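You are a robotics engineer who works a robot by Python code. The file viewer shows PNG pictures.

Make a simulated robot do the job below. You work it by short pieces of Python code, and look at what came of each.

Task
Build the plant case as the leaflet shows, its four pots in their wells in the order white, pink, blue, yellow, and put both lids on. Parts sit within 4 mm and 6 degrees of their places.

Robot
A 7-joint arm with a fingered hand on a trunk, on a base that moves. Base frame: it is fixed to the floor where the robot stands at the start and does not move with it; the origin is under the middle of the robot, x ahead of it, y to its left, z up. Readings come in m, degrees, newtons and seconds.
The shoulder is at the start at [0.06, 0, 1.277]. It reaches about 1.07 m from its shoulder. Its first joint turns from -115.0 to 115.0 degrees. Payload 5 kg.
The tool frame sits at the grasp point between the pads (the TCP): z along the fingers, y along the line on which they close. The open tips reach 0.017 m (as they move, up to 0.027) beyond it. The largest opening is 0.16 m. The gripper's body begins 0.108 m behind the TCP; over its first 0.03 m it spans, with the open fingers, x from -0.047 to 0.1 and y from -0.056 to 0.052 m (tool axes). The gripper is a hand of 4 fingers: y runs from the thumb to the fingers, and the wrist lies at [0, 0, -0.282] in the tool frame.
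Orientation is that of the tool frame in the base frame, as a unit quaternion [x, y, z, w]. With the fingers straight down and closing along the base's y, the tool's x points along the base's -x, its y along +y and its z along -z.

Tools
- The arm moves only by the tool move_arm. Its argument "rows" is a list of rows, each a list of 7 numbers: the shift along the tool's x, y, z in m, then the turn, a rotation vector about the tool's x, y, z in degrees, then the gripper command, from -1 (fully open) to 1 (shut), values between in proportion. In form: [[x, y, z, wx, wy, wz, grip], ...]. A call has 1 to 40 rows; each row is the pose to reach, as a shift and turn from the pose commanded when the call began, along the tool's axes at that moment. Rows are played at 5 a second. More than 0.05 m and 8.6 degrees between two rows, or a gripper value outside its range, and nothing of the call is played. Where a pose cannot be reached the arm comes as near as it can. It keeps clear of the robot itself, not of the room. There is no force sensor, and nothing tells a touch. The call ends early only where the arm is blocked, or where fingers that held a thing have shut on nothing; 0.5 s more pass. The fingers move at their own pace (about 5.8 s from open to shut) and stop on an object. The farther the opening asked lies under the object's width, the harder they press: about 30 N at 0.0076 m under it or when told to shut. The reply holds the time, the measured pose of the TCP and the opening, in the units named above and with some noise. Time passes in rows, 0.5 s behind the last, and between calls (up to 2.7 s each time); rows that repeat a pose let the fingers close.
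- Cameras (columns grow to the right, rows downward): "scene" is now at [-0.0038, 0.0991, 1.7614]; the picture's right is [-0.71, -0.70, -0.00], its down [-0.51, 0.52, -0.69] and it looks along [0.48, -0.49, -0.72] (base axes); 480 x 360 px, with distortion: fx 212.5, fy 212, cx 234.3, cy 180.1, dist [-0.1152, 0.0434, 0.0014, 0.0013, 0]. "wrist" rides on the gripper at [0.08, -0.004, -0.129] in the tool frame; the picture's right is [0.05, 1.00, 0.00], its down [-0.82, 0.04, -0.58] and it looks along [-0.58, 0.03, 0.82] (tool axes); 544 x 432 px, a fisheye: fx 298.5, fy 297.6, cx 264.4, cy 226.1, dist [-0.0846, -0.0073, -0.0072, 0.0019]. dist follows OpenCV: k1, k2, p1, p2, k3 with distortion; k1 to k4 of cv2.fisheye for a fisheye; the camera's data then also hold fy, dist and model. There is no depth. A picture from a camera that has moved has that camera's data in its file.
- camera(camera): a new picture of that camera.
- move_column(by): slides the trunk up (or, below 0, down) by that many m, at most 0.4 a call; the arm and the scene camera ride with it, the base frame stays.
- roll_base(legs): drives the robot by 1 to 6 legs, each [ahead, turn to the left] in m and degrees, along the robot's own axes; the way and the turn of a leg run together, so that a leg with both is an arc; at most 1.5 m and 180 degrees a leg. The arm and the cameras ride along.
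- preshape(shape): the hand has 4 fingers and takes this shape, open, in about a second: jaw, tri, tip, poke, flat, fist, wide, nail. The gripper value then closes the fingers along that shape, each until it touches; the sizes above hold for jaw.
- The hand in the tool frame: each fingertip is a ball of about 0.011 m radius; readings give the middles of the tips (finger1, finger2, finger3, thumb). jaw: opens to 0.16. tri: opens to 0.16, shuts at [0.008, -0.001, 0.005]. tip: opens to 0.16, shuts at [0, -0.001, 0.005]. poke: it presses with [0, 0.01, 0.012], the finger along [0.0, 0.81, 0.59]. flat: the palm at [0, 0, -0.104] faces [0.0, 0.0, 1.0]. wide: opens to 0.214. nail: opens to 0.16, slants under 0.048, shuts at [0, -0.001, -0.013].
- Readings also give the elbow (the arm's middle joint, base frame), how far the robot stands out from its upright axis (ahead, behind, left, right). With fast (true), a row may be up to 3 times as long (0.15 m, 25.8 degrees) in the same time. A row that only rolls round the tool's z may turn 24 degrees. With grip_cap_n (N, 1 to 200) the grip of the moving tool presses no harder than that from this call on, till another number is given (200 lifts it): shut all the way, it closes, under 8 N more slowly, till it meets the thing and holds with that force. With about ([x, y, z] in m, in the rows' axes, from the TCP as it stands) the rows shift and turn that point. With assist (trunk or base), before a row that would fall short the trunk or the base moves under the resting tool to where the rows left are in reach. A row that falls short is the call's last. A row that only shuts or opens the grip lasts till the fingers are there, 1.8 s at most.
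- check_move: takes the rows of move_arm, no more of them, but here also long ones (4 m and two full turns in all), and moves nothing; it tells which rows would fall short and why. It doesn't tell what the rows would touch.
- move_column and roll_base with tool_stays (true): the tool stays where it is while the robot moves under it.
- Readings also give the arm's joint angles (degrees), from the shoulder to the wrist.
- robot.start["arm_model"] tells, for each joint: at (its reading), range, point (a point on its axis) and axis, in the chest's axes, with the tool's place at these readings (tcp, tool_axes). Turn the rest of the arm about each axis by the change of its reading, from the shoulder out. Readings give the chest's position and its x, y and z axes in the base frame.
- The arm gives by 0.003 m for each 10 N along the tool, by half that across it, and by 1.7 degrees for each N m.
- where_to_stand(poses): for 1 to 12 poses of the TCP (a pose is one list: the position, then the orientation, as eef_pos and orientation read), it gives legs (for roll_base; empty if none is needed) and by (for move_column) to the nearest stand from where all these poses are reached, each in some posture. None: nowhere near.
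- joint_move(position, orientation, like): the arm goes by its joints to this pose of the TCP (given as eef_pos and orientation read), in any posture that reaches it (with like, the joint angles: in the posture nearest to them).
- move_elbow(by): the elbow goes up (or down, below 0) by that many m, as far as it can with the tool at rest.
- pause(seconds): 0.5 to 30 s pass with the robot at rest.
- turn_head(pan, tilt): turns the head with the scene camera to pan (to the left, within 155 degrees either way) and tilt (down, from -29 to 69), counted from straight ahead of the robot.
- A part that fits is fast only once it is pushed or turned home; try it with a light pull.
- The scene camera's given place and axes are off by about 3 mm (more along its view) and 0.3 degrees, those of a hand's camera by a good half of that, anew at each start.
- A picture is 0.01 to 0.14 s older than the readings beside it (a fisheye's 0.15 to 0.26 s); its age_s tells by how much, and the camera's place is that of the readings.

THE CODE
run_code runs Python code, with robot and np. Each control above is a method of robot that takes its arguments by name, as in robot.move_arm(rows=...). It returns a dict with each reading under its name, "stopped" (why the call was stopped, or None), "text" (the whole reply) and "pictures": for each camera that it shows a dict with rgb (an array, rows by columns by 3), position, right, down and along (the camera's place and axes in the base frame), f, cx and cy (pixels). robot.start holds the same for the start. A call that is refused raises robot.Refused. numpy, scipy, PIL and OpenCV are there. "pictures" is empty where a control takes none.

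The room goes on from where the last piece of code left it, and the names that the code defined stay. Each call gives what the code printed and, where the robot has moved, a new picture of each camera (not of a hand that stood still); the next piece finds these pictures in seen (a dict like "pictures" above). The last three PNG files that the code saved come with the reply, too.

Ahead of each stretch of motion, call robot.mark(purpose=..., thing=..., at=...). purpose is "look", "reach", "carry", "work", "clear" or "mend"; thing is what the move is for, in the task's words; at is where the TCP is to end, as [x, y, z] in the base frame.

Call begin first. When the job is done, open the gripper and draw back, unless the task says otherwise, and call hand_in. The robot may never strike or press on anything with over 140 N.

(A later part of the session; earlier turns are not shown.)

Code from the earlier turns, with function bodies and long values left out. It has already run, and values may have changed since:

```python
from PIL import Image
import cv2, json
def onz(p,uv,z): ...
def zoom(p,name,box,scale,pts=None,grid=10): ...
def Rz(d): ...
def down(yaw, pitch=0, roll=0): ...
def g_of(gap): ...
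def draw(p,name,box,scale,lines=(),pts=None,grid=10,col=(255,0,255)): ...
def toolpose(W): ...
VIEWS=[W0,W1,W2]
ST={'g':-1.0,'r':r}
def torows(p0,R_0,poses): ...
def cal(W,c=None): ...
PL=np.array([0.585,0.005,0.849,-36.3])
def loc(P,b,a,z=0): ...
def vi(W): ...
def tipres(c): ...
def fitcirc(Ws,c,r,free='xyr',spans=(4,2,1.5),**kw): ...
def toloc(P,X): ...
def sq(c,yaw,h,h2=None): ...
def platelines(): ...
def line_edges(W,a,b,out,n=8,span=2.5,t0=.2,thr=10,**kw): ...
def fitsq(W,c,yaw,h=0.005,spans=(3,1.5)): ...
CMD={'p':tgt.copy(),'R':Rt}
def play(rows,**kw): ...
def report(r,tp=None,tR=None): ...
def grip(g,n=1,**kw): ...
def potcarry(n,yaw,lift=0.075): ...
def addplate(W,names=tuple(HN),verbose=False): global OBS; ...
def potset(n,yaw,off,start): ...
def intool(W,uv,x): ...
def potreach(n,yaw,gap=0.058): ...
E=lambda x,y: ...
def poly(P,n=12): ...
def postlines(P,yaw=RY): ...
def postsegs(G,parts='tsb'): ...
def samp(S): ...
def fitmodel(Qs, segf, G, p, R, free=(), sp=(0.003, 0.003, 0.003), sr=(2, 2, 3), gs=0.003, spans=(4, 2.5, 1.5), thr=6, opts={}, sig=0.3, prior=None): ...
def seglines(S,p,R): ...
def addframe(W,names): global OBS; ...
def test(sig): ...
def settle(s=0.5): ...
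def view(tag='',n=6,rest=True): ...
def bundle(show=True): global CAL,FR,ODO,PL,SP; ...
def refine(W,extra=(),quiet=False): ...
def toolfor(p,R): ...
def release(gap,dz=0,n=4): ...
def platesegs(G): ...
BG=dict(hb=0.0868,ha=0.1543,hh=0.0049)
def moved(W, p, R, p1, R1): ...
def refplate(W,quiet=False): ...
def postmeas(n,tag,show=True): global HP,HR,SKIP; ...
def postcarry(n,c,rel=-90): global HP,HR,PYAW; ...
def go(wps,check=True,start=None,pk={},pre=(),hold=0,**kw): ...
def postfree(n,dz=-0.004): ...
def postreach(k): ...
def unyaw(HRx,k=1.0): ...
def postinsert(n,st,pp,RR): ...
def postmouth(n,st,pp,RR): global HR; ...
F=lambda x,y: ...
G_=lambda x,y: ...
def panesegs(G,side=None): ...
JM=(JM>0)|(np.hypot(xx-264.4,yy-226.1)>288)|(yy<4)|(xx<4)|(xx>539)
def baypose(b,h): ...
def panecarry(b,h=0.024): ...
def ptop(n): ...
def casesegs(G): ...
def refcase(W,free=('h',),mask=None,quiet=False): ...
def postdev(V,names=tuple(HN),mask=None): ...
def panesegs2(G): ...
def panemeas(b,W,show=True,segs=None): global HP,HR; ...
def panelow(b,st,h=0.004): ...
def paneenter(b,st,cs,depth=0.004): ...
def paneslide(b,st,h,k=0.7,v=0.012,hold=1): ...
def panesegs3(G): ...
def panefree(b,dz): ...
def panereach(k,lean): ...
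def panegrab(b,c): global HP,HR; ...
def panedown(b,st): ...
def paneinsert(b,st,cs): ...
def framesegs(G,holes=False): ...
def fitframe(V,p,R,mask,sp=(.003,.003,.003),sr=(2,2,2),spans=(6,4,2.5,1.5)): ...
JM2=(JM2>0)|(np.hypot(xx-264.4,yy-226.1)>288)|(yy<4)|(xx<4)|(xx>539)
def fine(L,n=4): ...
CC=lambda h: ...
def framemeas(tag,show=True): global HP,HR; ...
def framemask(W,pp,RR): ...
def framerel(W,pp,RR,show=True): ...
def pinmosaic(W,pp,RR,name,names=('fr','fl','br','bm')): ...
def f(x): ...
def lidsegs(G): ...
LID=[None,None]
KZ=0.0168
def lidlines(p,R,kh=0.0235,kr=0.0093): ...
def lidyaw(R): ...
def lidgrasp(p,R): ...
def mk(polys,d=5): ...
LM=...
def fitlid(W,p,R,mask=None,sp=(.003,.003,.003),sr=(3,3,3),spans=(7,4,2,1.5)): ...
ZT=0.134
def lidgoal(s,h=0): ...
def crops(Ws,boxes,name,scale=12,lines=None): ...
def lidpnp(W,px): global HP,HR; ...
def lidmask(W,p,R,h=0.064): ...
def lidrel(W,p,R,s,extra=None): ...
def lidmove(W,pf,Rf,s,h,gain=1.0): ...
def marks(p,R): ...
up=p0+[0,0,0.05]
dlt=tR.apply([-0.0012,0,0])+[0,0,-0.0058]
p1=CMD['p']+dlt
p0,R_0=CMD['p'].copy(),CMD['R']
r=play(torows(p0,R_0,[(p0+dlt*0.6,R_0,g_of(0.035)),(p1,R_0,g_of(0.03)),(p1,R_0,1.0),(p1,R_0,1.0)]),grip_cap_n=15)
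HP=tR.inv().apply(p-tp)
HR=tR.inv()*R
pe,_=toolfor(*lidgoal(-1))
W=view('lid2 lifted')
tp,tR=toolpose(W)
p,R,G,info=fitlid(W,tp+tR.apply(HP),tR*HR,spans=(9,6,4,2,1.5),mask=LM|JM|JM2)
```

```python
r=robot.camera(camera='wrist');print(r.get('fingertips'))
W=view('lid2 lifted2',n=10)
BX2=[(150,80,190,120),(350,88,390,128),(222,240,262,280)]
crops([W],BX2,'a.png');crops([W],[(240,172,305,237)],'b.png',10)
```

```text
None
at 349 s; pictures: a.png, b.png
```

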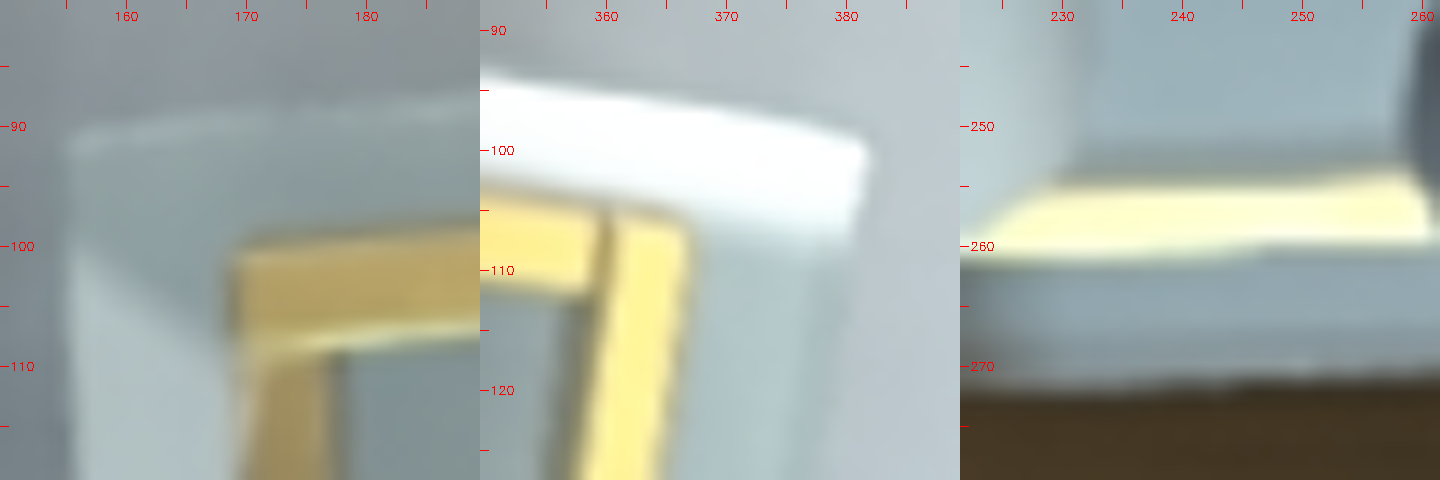

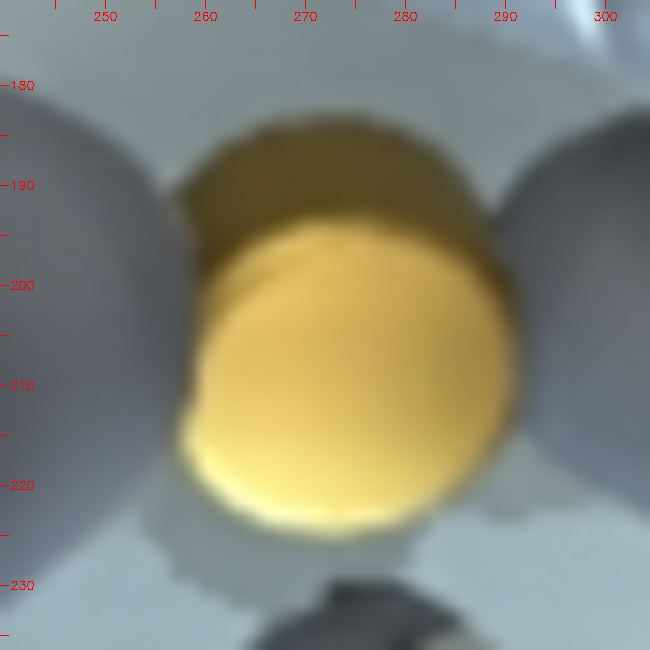

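```python
tp,tR=toolpose(W);HP=tR.inv().apply(p-tp);HR=tR.inv()*R
for it in range(3): p,R=lidpnp(W,np.array([(155,90.5),(382.2,98.5),(168.7,100),(367,105.6),(274,209),(237,254.8),(237,260.9)]))
print(HP,(Rz(-lidyaw(R))*R).as_rotvec(degrees=True),lidyaw(R))
for t in ST['r']['fingertips']: print(np.round(HR.inv().apply(np.array(t)-HP)*1000,1))
draw(cal(W),'a.png',(120,60,420,310),4,lidlines(p,R))
```

```text
res [ 0.1 -0.1 -0.3 -0.1 -0.2  0.2  0.5  0.2 -0.  -0.2  0.   0. ]
res [ 0.1 -0.1 -0.4 -0.1 -0.3  0.2  0.5  0.2  0.  -0.2 -0.  -0. ]
res [ 0.1 -0.1 -0.4 -0.1 -0.3  0.2  0.5  0.2  0.  -0.2 -0.  -0. ]
[-0.0018  0.0027  0.0259] [-1.3314 -0.2213 -0.0011] -23.117987089603798
[-32.3   4.   23.1]
[-1.8 18.2 20.2]
[28.   2.8 22.8]
[ -2.  -19.8  21.8]
at 349 s; pictures: a.png
```

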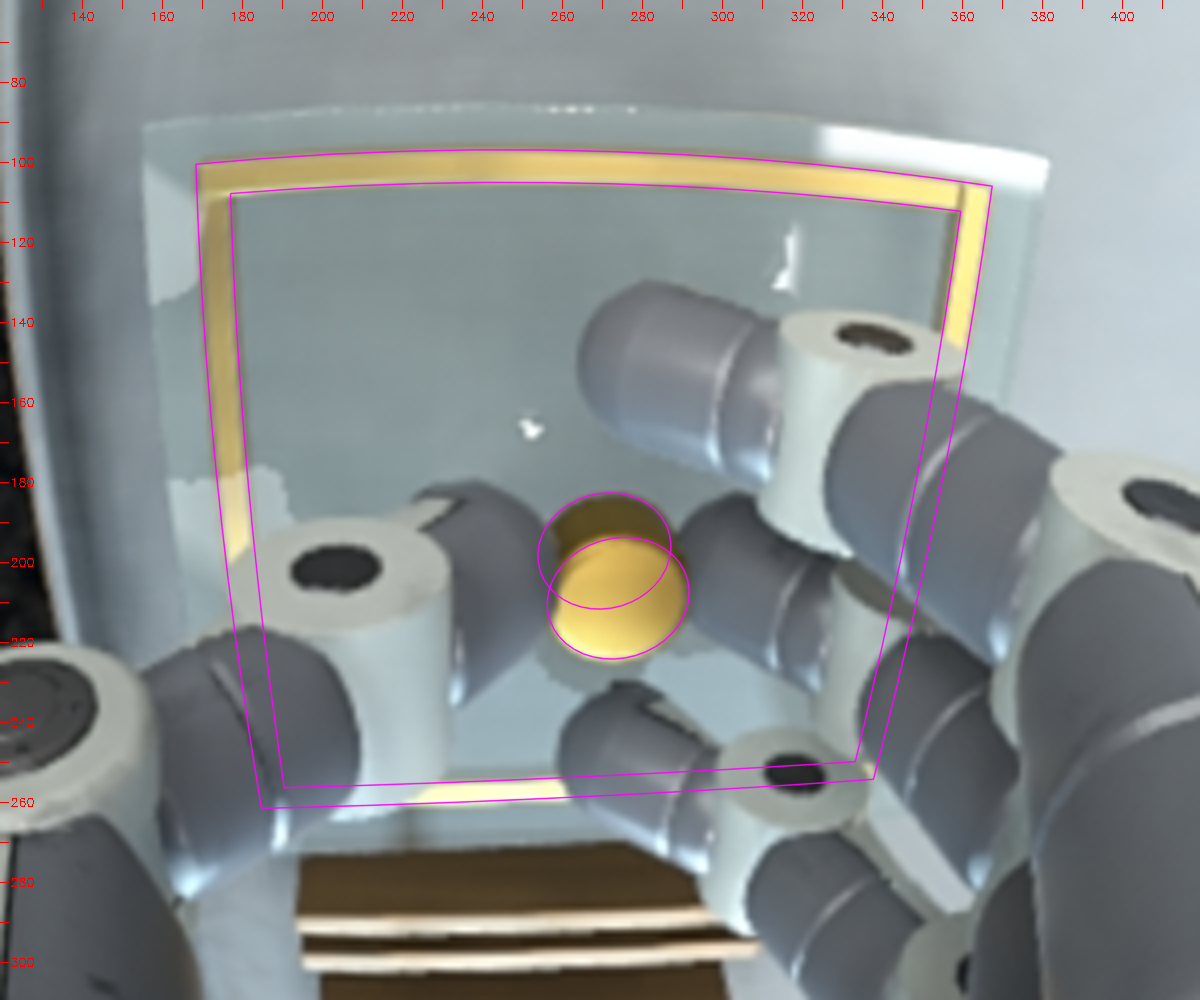

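```python
ph,Rh=toolfor(*lidgoal(-1,0.012));ph+=[0.0008,-0.0005,-0.0007]
p0=CMD['p'].copy();d=ph-p0;d[2]=0;d/=np.linalg.norm(d)
m=p0+d*0.28;m[2]=1.045
go([dict(p=p0+d*0.01+[0,0,0.025],R=CMD['R'],g=1.0,v=0.02,b=0.02),dict(p=m,R=Rz(-7)*CMD['R'],v=0.042,b=0.06),dict(p=np.r_[ph[:2],1.048],R=Rh,v=0.042,b=0.03),dict(p=ph,R=Rh,v=0.015)],hold=3,pk=dict(acc=0.008))
W=view('lid2 hover',n=10);tp,tR=toolpose(W);print(ST['r']['fingertips'])
p,R=tp+tR.apply(HP),tR*HR
pf,Rf=lidrel(W,p,R,-1,extra=lidmask(W,*lidgoal(1)))
crops([W,W],BX2,'a.png',lines=[(),marks(p,R)]);crops([W],[(240,172,305,237)],'b.png',10,lines=[marks(p,R)])
```

```text
t 354.1 tcp [ 0.5405 -0.0497  1.0146] gap 0.0116 cam-cmd [-1.   2.  -2.1] eef-cmd [-1.   1.3 -1. ] deg [0.11 0.18 0.31] J [-16.  43.  50. 112. -56.  46. -18.] chest z 1.2772 
[[0.0306, 0.0096, 0.0037], [0.0002, 0.0234, 0.0082], [-0.0297, 0.0085, 0.0035], [0.0003, -0.0141, 0.0018]]
frame [ 0.7 -0.2 -1.5] {'h': (31, 0.54, 0.54), 'i': (0, None, None), 'o': (56, 0.04, 0.11), 'sd': array([0.04, 0.07, 0.1 , 0.06, 0.07, 0.03])}
lid rel mm [-1.7  0.8 10.7] deg [-0.07  0.25  0.21]
at 354 s; pictures: scene, wrist, a.png, b.png
```

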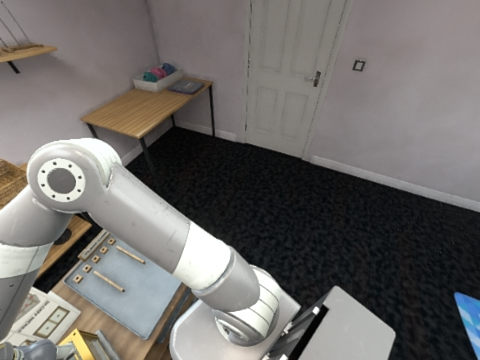

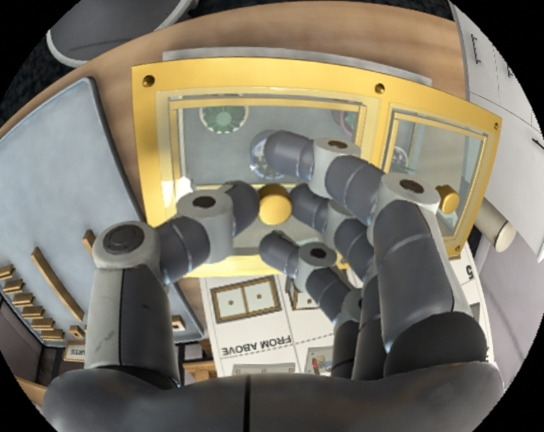

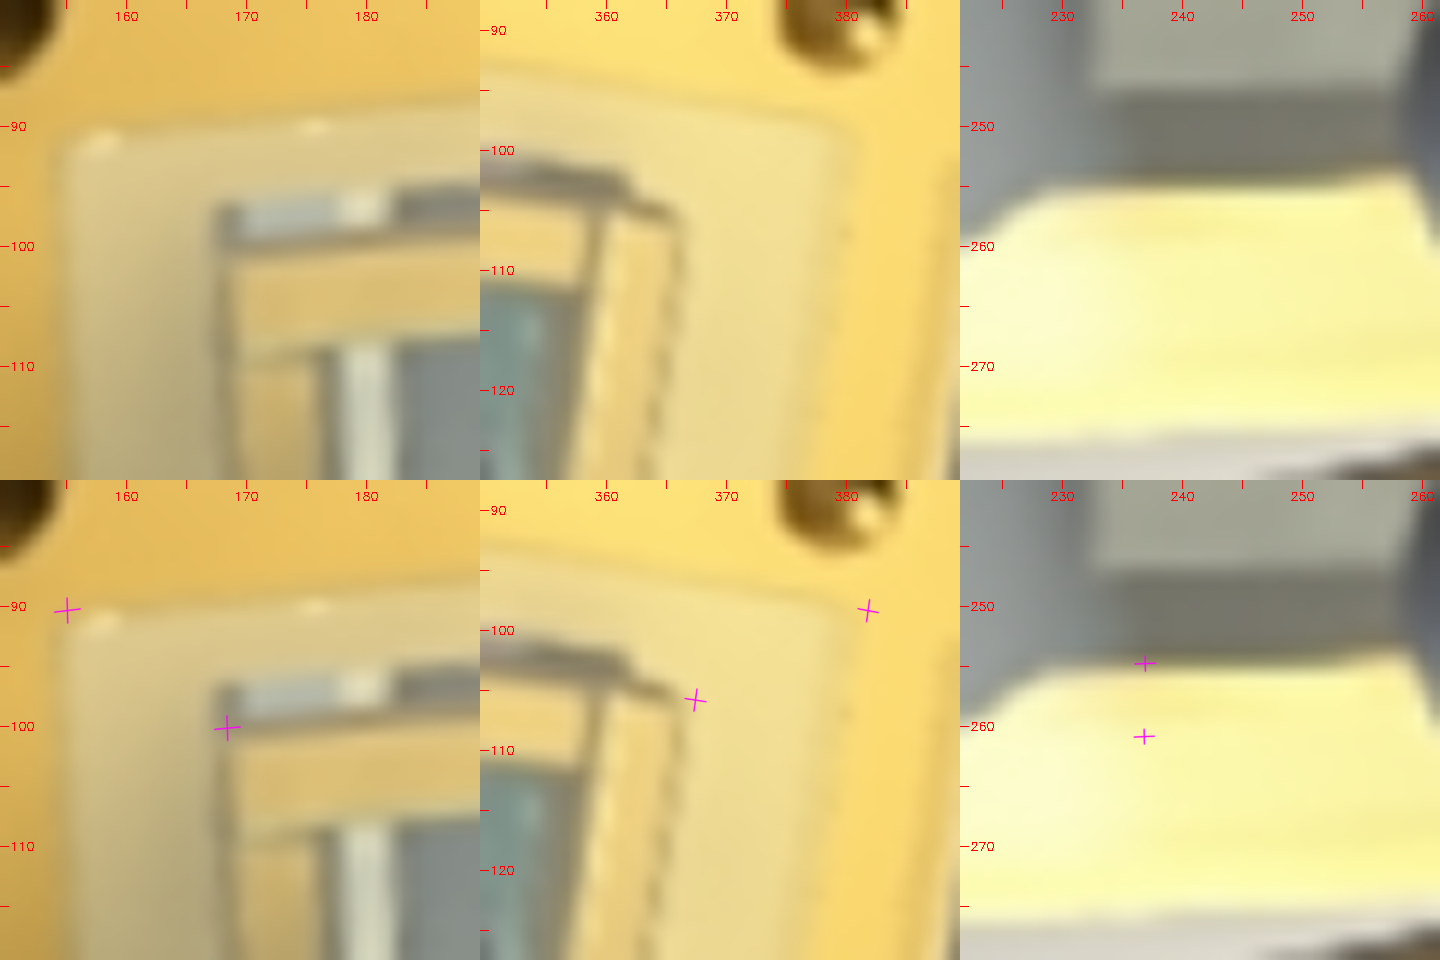

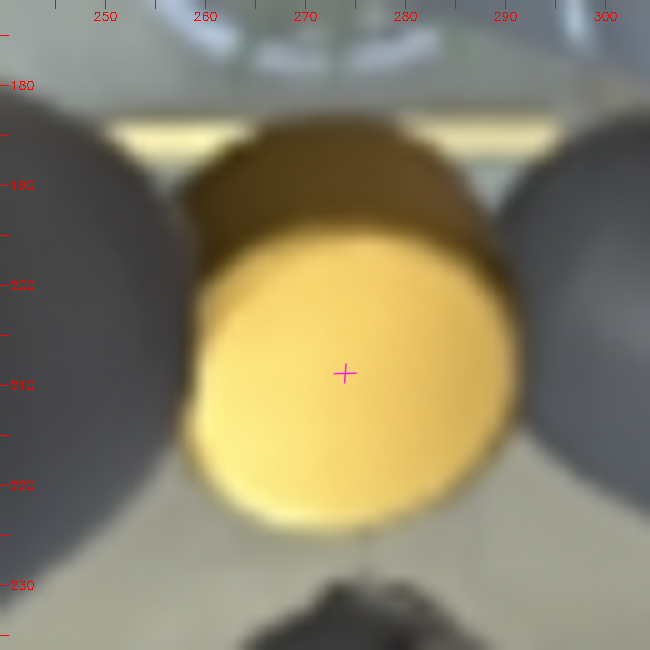

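```python
pa,Ra=lidmove(W,pf,Rf,-1,0.007,0.75);pc,_=lidmove(W,pf,Rf,-1,-0.0025,0.75);print(np.round((pc-CMD['p'])*1000,1))
go([dict(p=pa,R=Ra,g=1.0,v=0.003,b=0.001),dict(p=pc,R=Ra,v=0.003)],hold=2)
W=view('lid2 set',n=10);tp,tR=toolpose(W);p,R=tp+tR.apply(HP),tR*HR;print(ST['r']['fingertips'])
pf,Rf=lidrel(W,p,R,-1,extra=lidmask(W,*lidgoal(1)))
crops([W,W],BX2,'a.png',lines=[marks(p,R),marks(pf+Rf.apply([0,-0.0675,0]),Rf)])
draw(cal(W),'b.png',(110,40,520,310),3.4,lidlines(pf+Rf.apply([0,0.0675,0]),Rf)+lidlines(pf+Rf.apply([0,-0.0675,0]),Rf))
```

```text
[  0.6  -1.2 -13.2]
t 355.6 tcp [ 0.5427 -0.0522  1.0047] gap 0.0113 cam-cmd [0.5 0.7 1.2] eef-cmd [-0.5 -0.   1.1] deg [ 0.29 -0.13 -0.02] J [-17.  44.  49. 112. -57.  44. -16.] chest z 1.2773 
[[0.0304, 0.0081, 0.0038], [0.0002, 0.0234, 0.0082], [-0.0297, 0.0085, 0.0035], [0.0003, -0.0141, 0.0018]]
frame [ 1.1 -1.3 -0.7] {'h': (31, 0.32, 0.46), 'i': (0, None, None), 'o': (59, 0.02, 0.14), 'sd': array([0.04, 0.07, 0.09, 0.05, 0.06, 0.02])}
lid rel mm [0.8 0.8 0.1] deg [ 0.29 -0.11 -0.24]
at 356 s; pictures: scene, wrist, a.png, b.png
```

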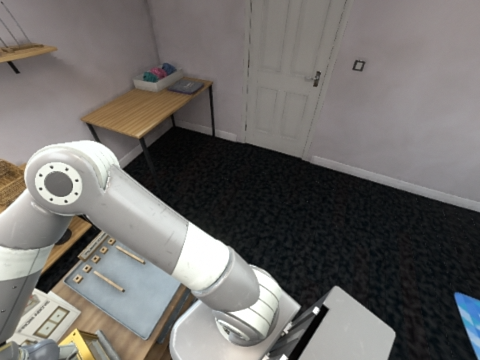

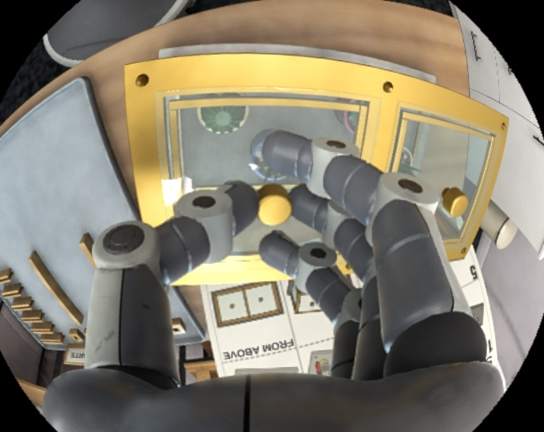

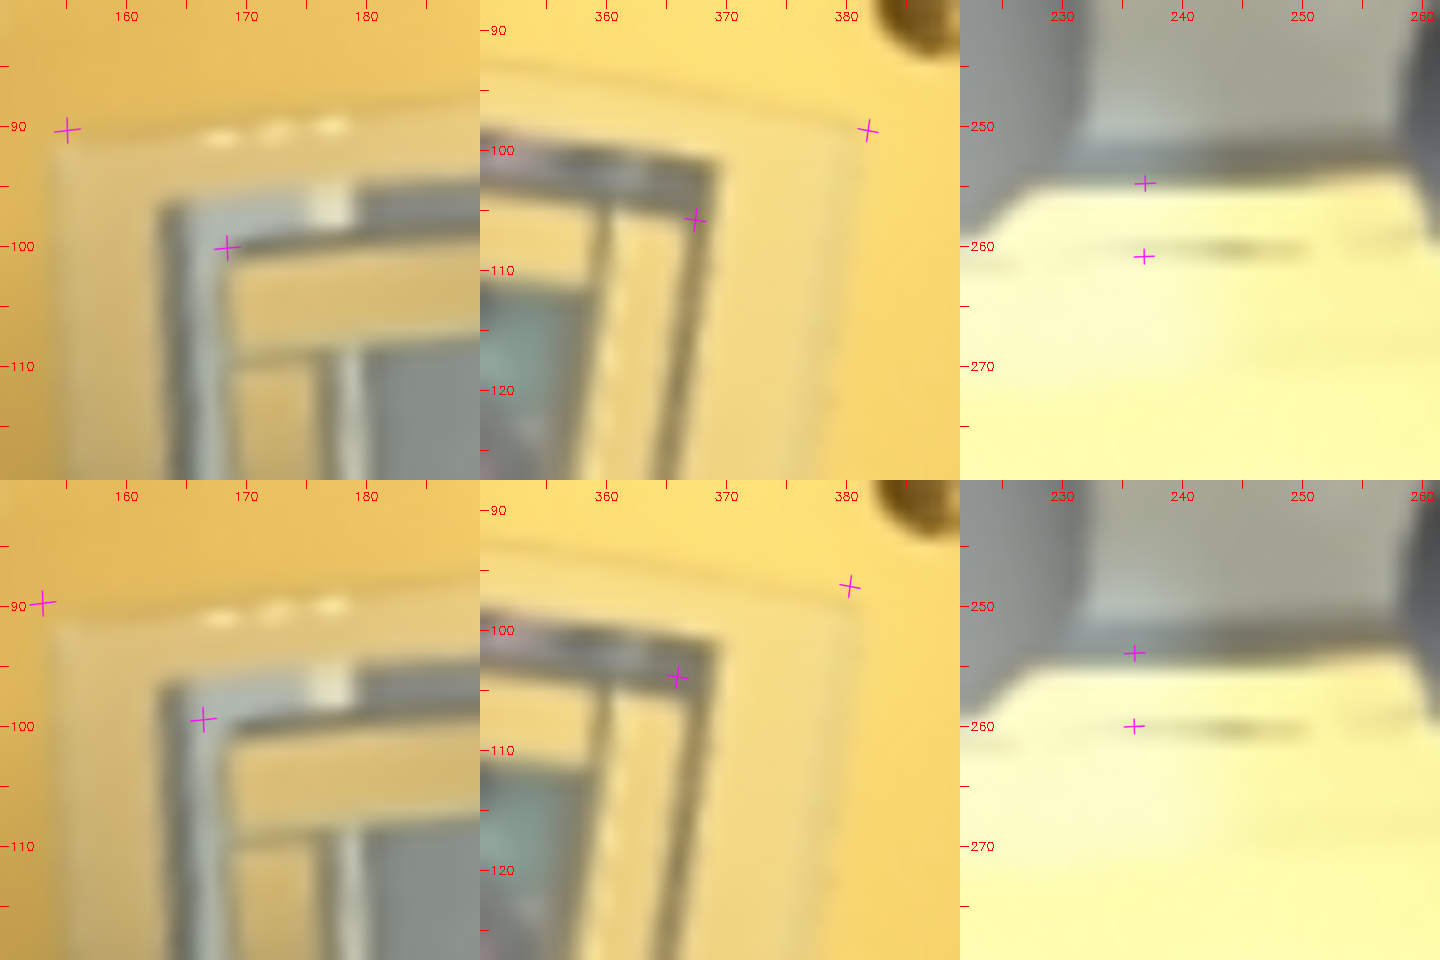

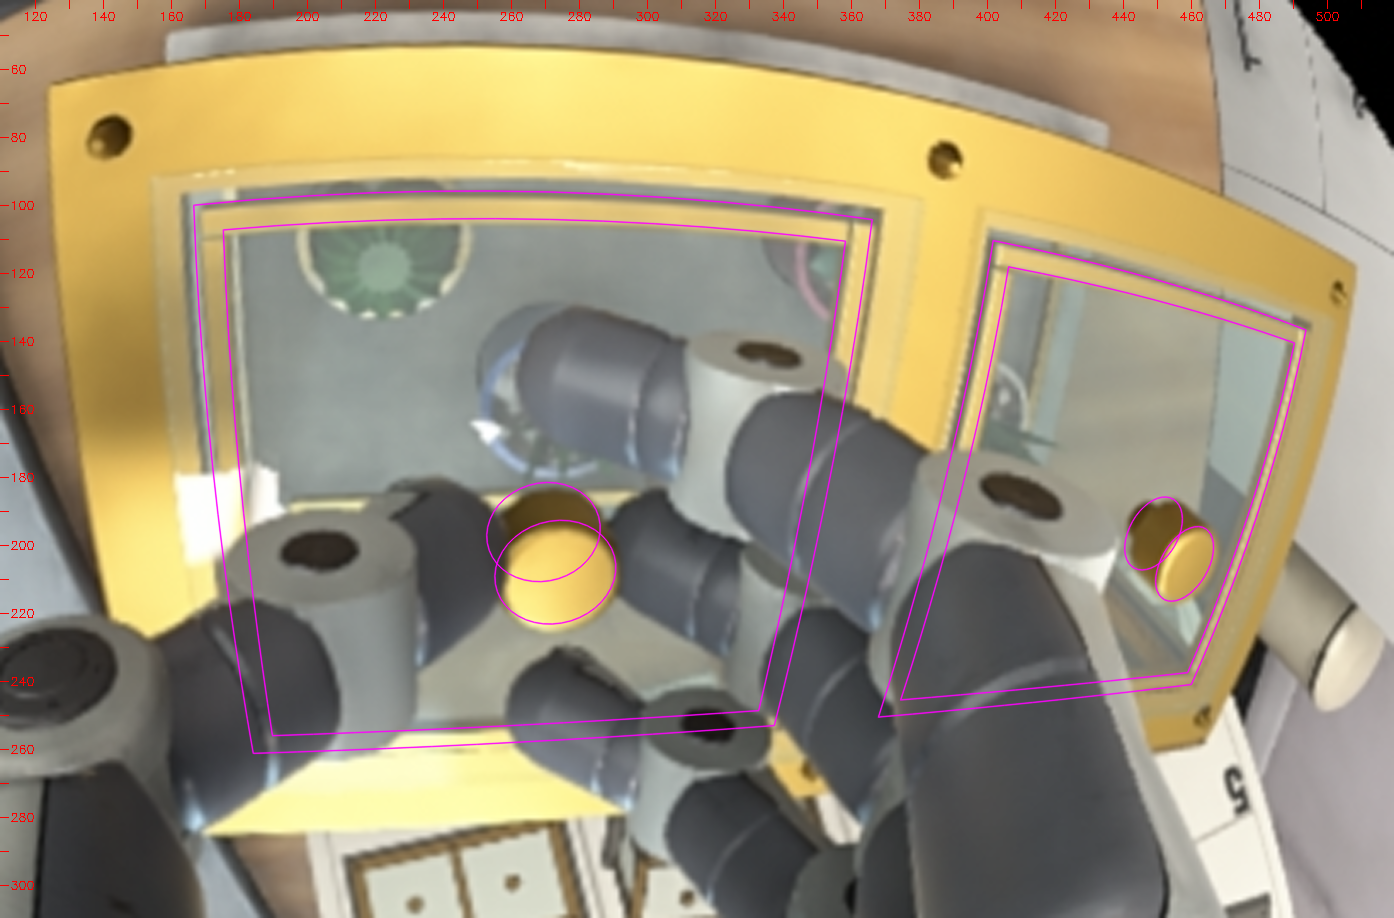

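```python
p0=CMD['p'].copy();up=p0+[0,0,0.05];pend=loc(PL,-0.10,-0.005,0.29)
robot.mark(purpose='clear',thing='second lid',at=list(map(float,pend)))
release(0.044,0.002,n=4)
print(ST['r']['fingertips'])
if ST['r']['finger_gap']>0.03:
    go([dict(p=up,R=CMD['R'],g=g_of(0.06),v=0.015,b=0.02),dict(p=pend,R=down(PL[3],3,0),g=-1.0,v=0.018)],hold=2)
    W=view('final',n=10);zoom(W,'a.png',(100,40,440,330),4)
```

```text
t 356.9 tcp [ 0.5422 -0.05    1.0077] gap 0.0502 cam-cmd [0.  2.9 2.3] eef-cmd [0.5 2.7 2.3] deg [-0.03  0.01 -0.06] J [-17.  44.  49. 112. -57.  45. -16.] chest z 1.2774 
[[0.0298, 0.0321, 0.0065], [-0.0008, 0.0343, 0.0051], [-0.0304, 0.0314, 0.0061], [-0.0006, -0.0384, 0.0018]]
t 360.5 tcp [0.4996 0.0633 1.1356] gap 0.1596 cam-cmd [-2.7  1.6 -0.4] eef-cmd [-0.8  0.3  0.1] deg [ 0.36 -0.1  -0.03] J [-31.  34.  55. 104. -55.  70. -16.] chest z 1.2786
at 360 s; pictures: scene, wrist, a.png
```

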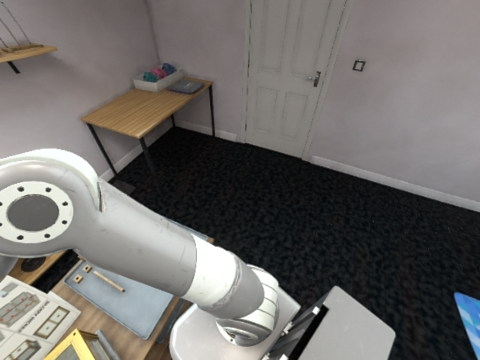

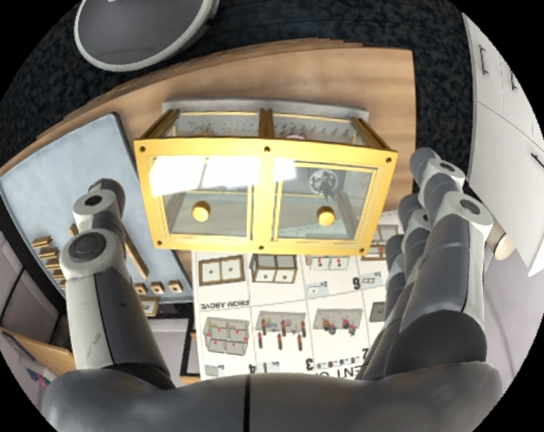

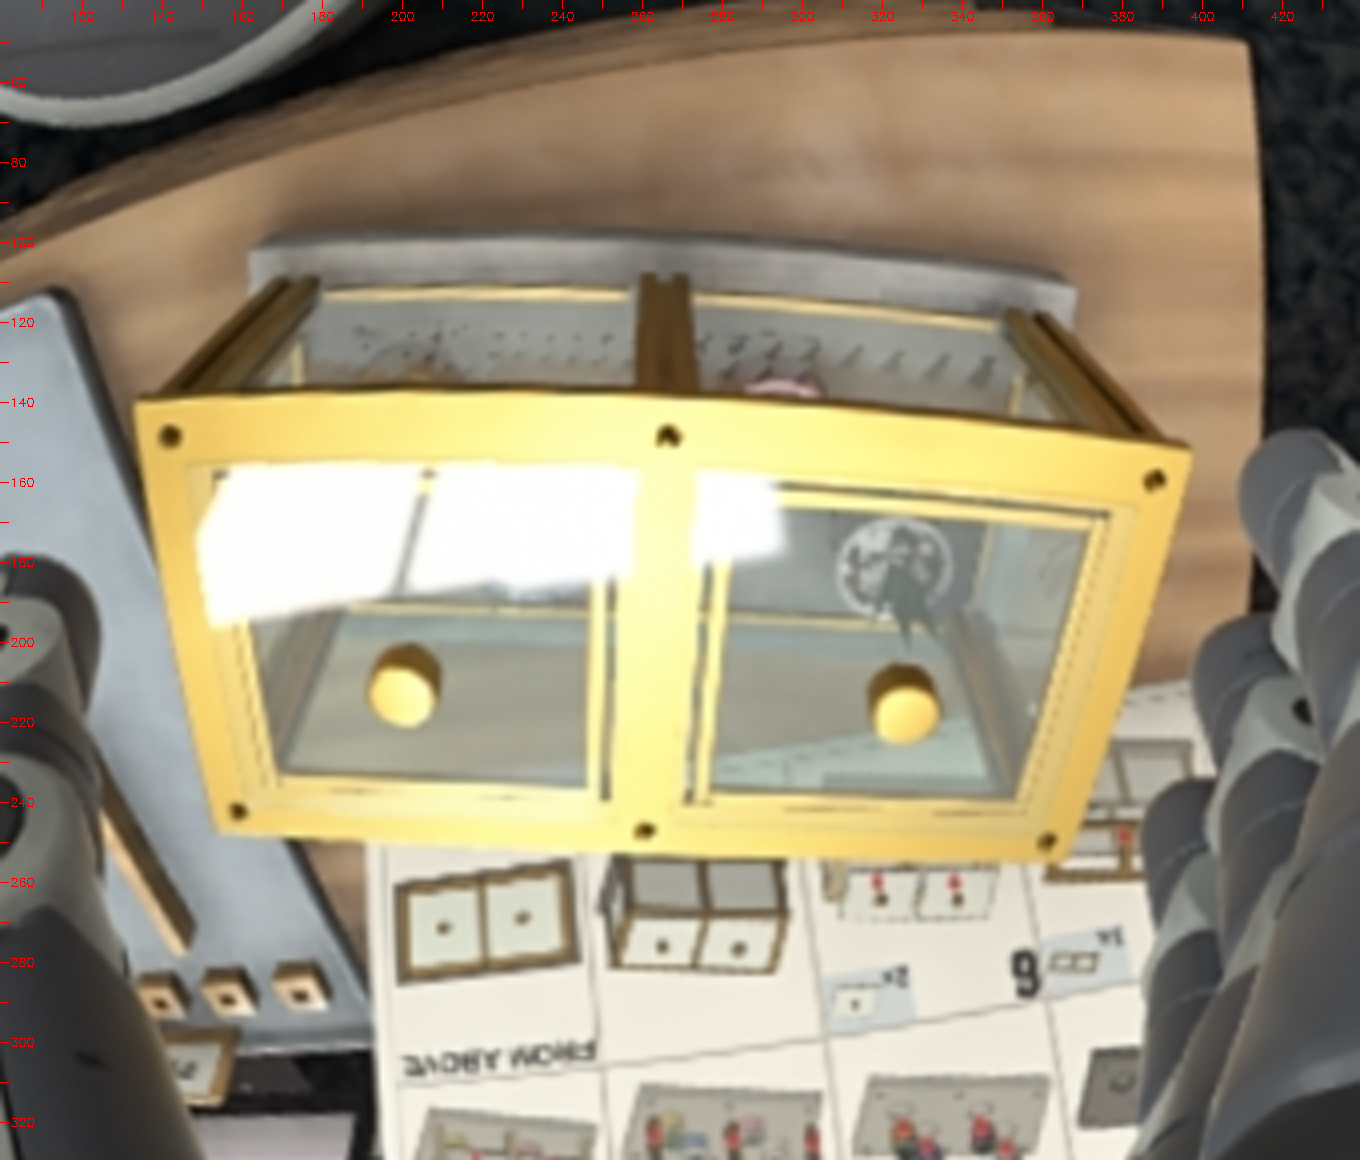

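```python
M=lidmask(W,*lidgoal(1))|lidmask(W,*lidgoal(-1))
pf,Rf,_,info=fitframe(W,loc(PL,0,0.001,ZT),Rz(PL[3]-0.1),M,sp=(.002,.002,.002),sr=(.2,.2,.3),spans=(4,2.5,1.5));print(np.round((pf-loc(PL,0,0,ZT))*1000,1),(Rz(-PL[3])*Rf).as_rotvec(degrees=True),info)
for s,uv in ((-1,(200.3,212.8)),(1,(325.7,217.3))):
    print('knob',s,np.round((Rf.inv().apply(onz(cal(W),[uv],pf[2]+0.0235)[0]-pf)-[0,s*0.0675,0.0235])*1000,1))
dp=pf-loc(PL,0,0.001,ZT)
draw(cal(W),'a.png',(120,80,410,270),5,lidlines(pf+Rf.apply([0,0.0675,0]),Rf)+lidlines(pf+Rf.apply([0,-0.0675,0]),Rf)+fine(seglines(platesegs(BG),np.array(PL[:3])+dp,Rz(PL[3]))))
a=cv2.resize(np.rot90(VIEWS[68]['rgb'][0:230,130:530],1),None,fx=3,fy=3,interpolation=cv2.INTER_CUBIC)
b=cv2.resize(np.rot90(VIEWS[94]['rgb'][0:230,100:500],1),None,fx=3,fy=3,interpolation=cv2.INTER_CUBIC)
Image.fromarray(np.hstack([a,b])).save('b.png')
```

```text
[-1.9  0.7 -1.4] [ 0.081   0.0755 -0.0312] {'h': (58, -0.03, 0.19), 'i': (0, None, None), 'o': (107, 0.02, 0.18), 'sd': array([0.08, 0.08, 0.11, 0.07, 0.06, 0.04])}
knob -1 [-0.2 -0.7  0.1]
knob 1 [-0.7  0.6 -0.1]
at 360 s; pictures: a.png, b.png
```

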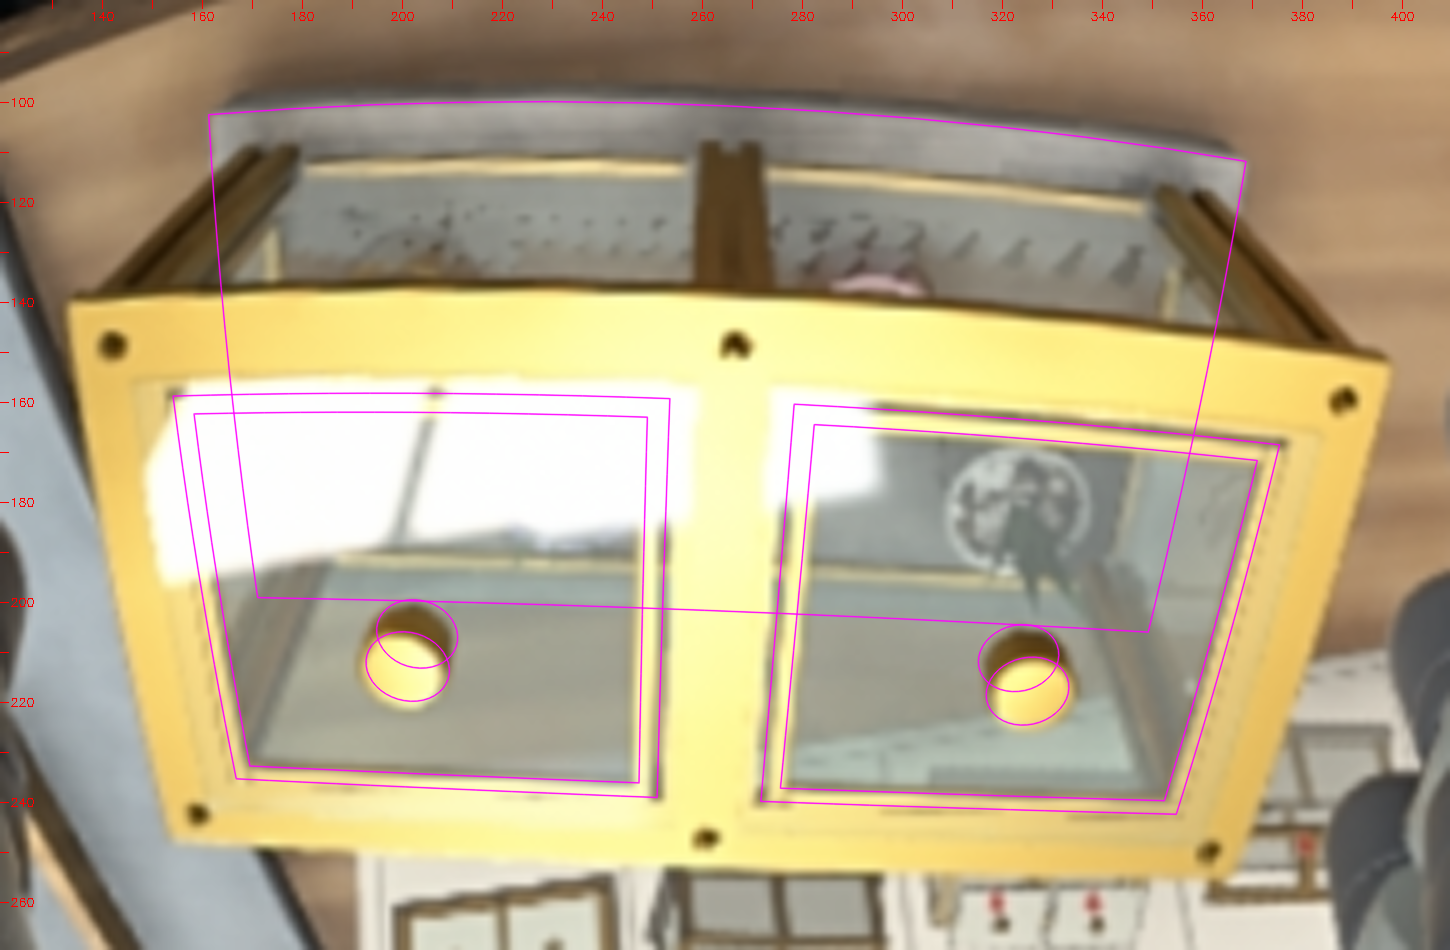

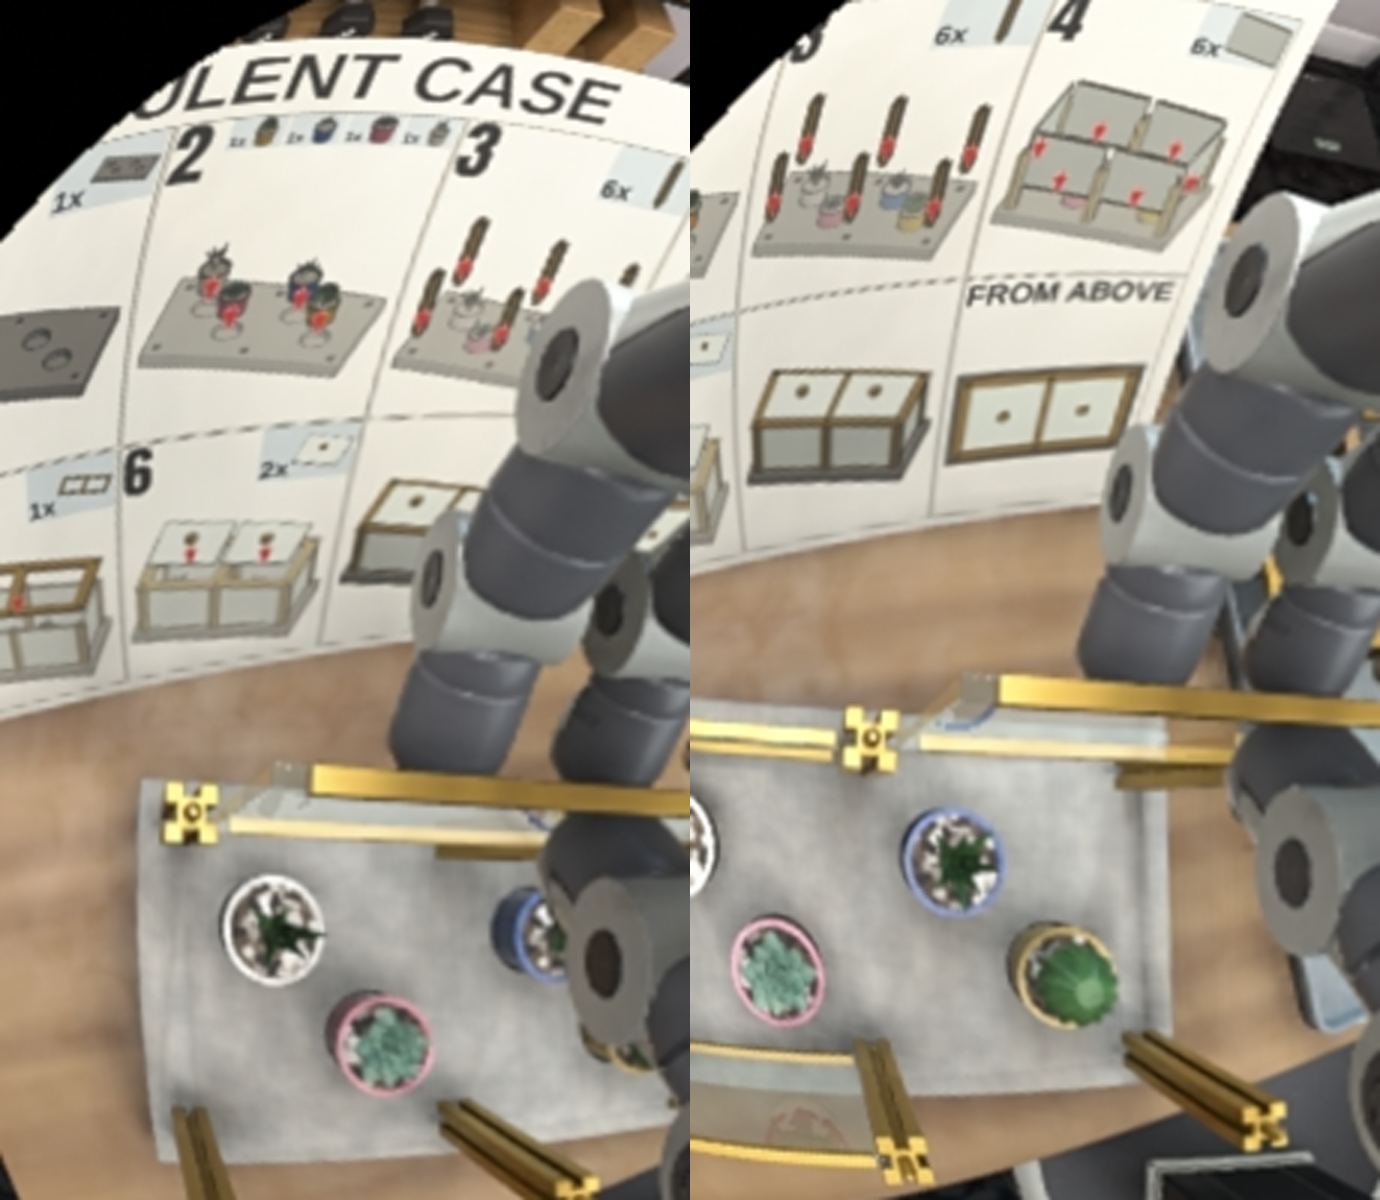

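Request:
hand_in()

```text
Handed in.
```

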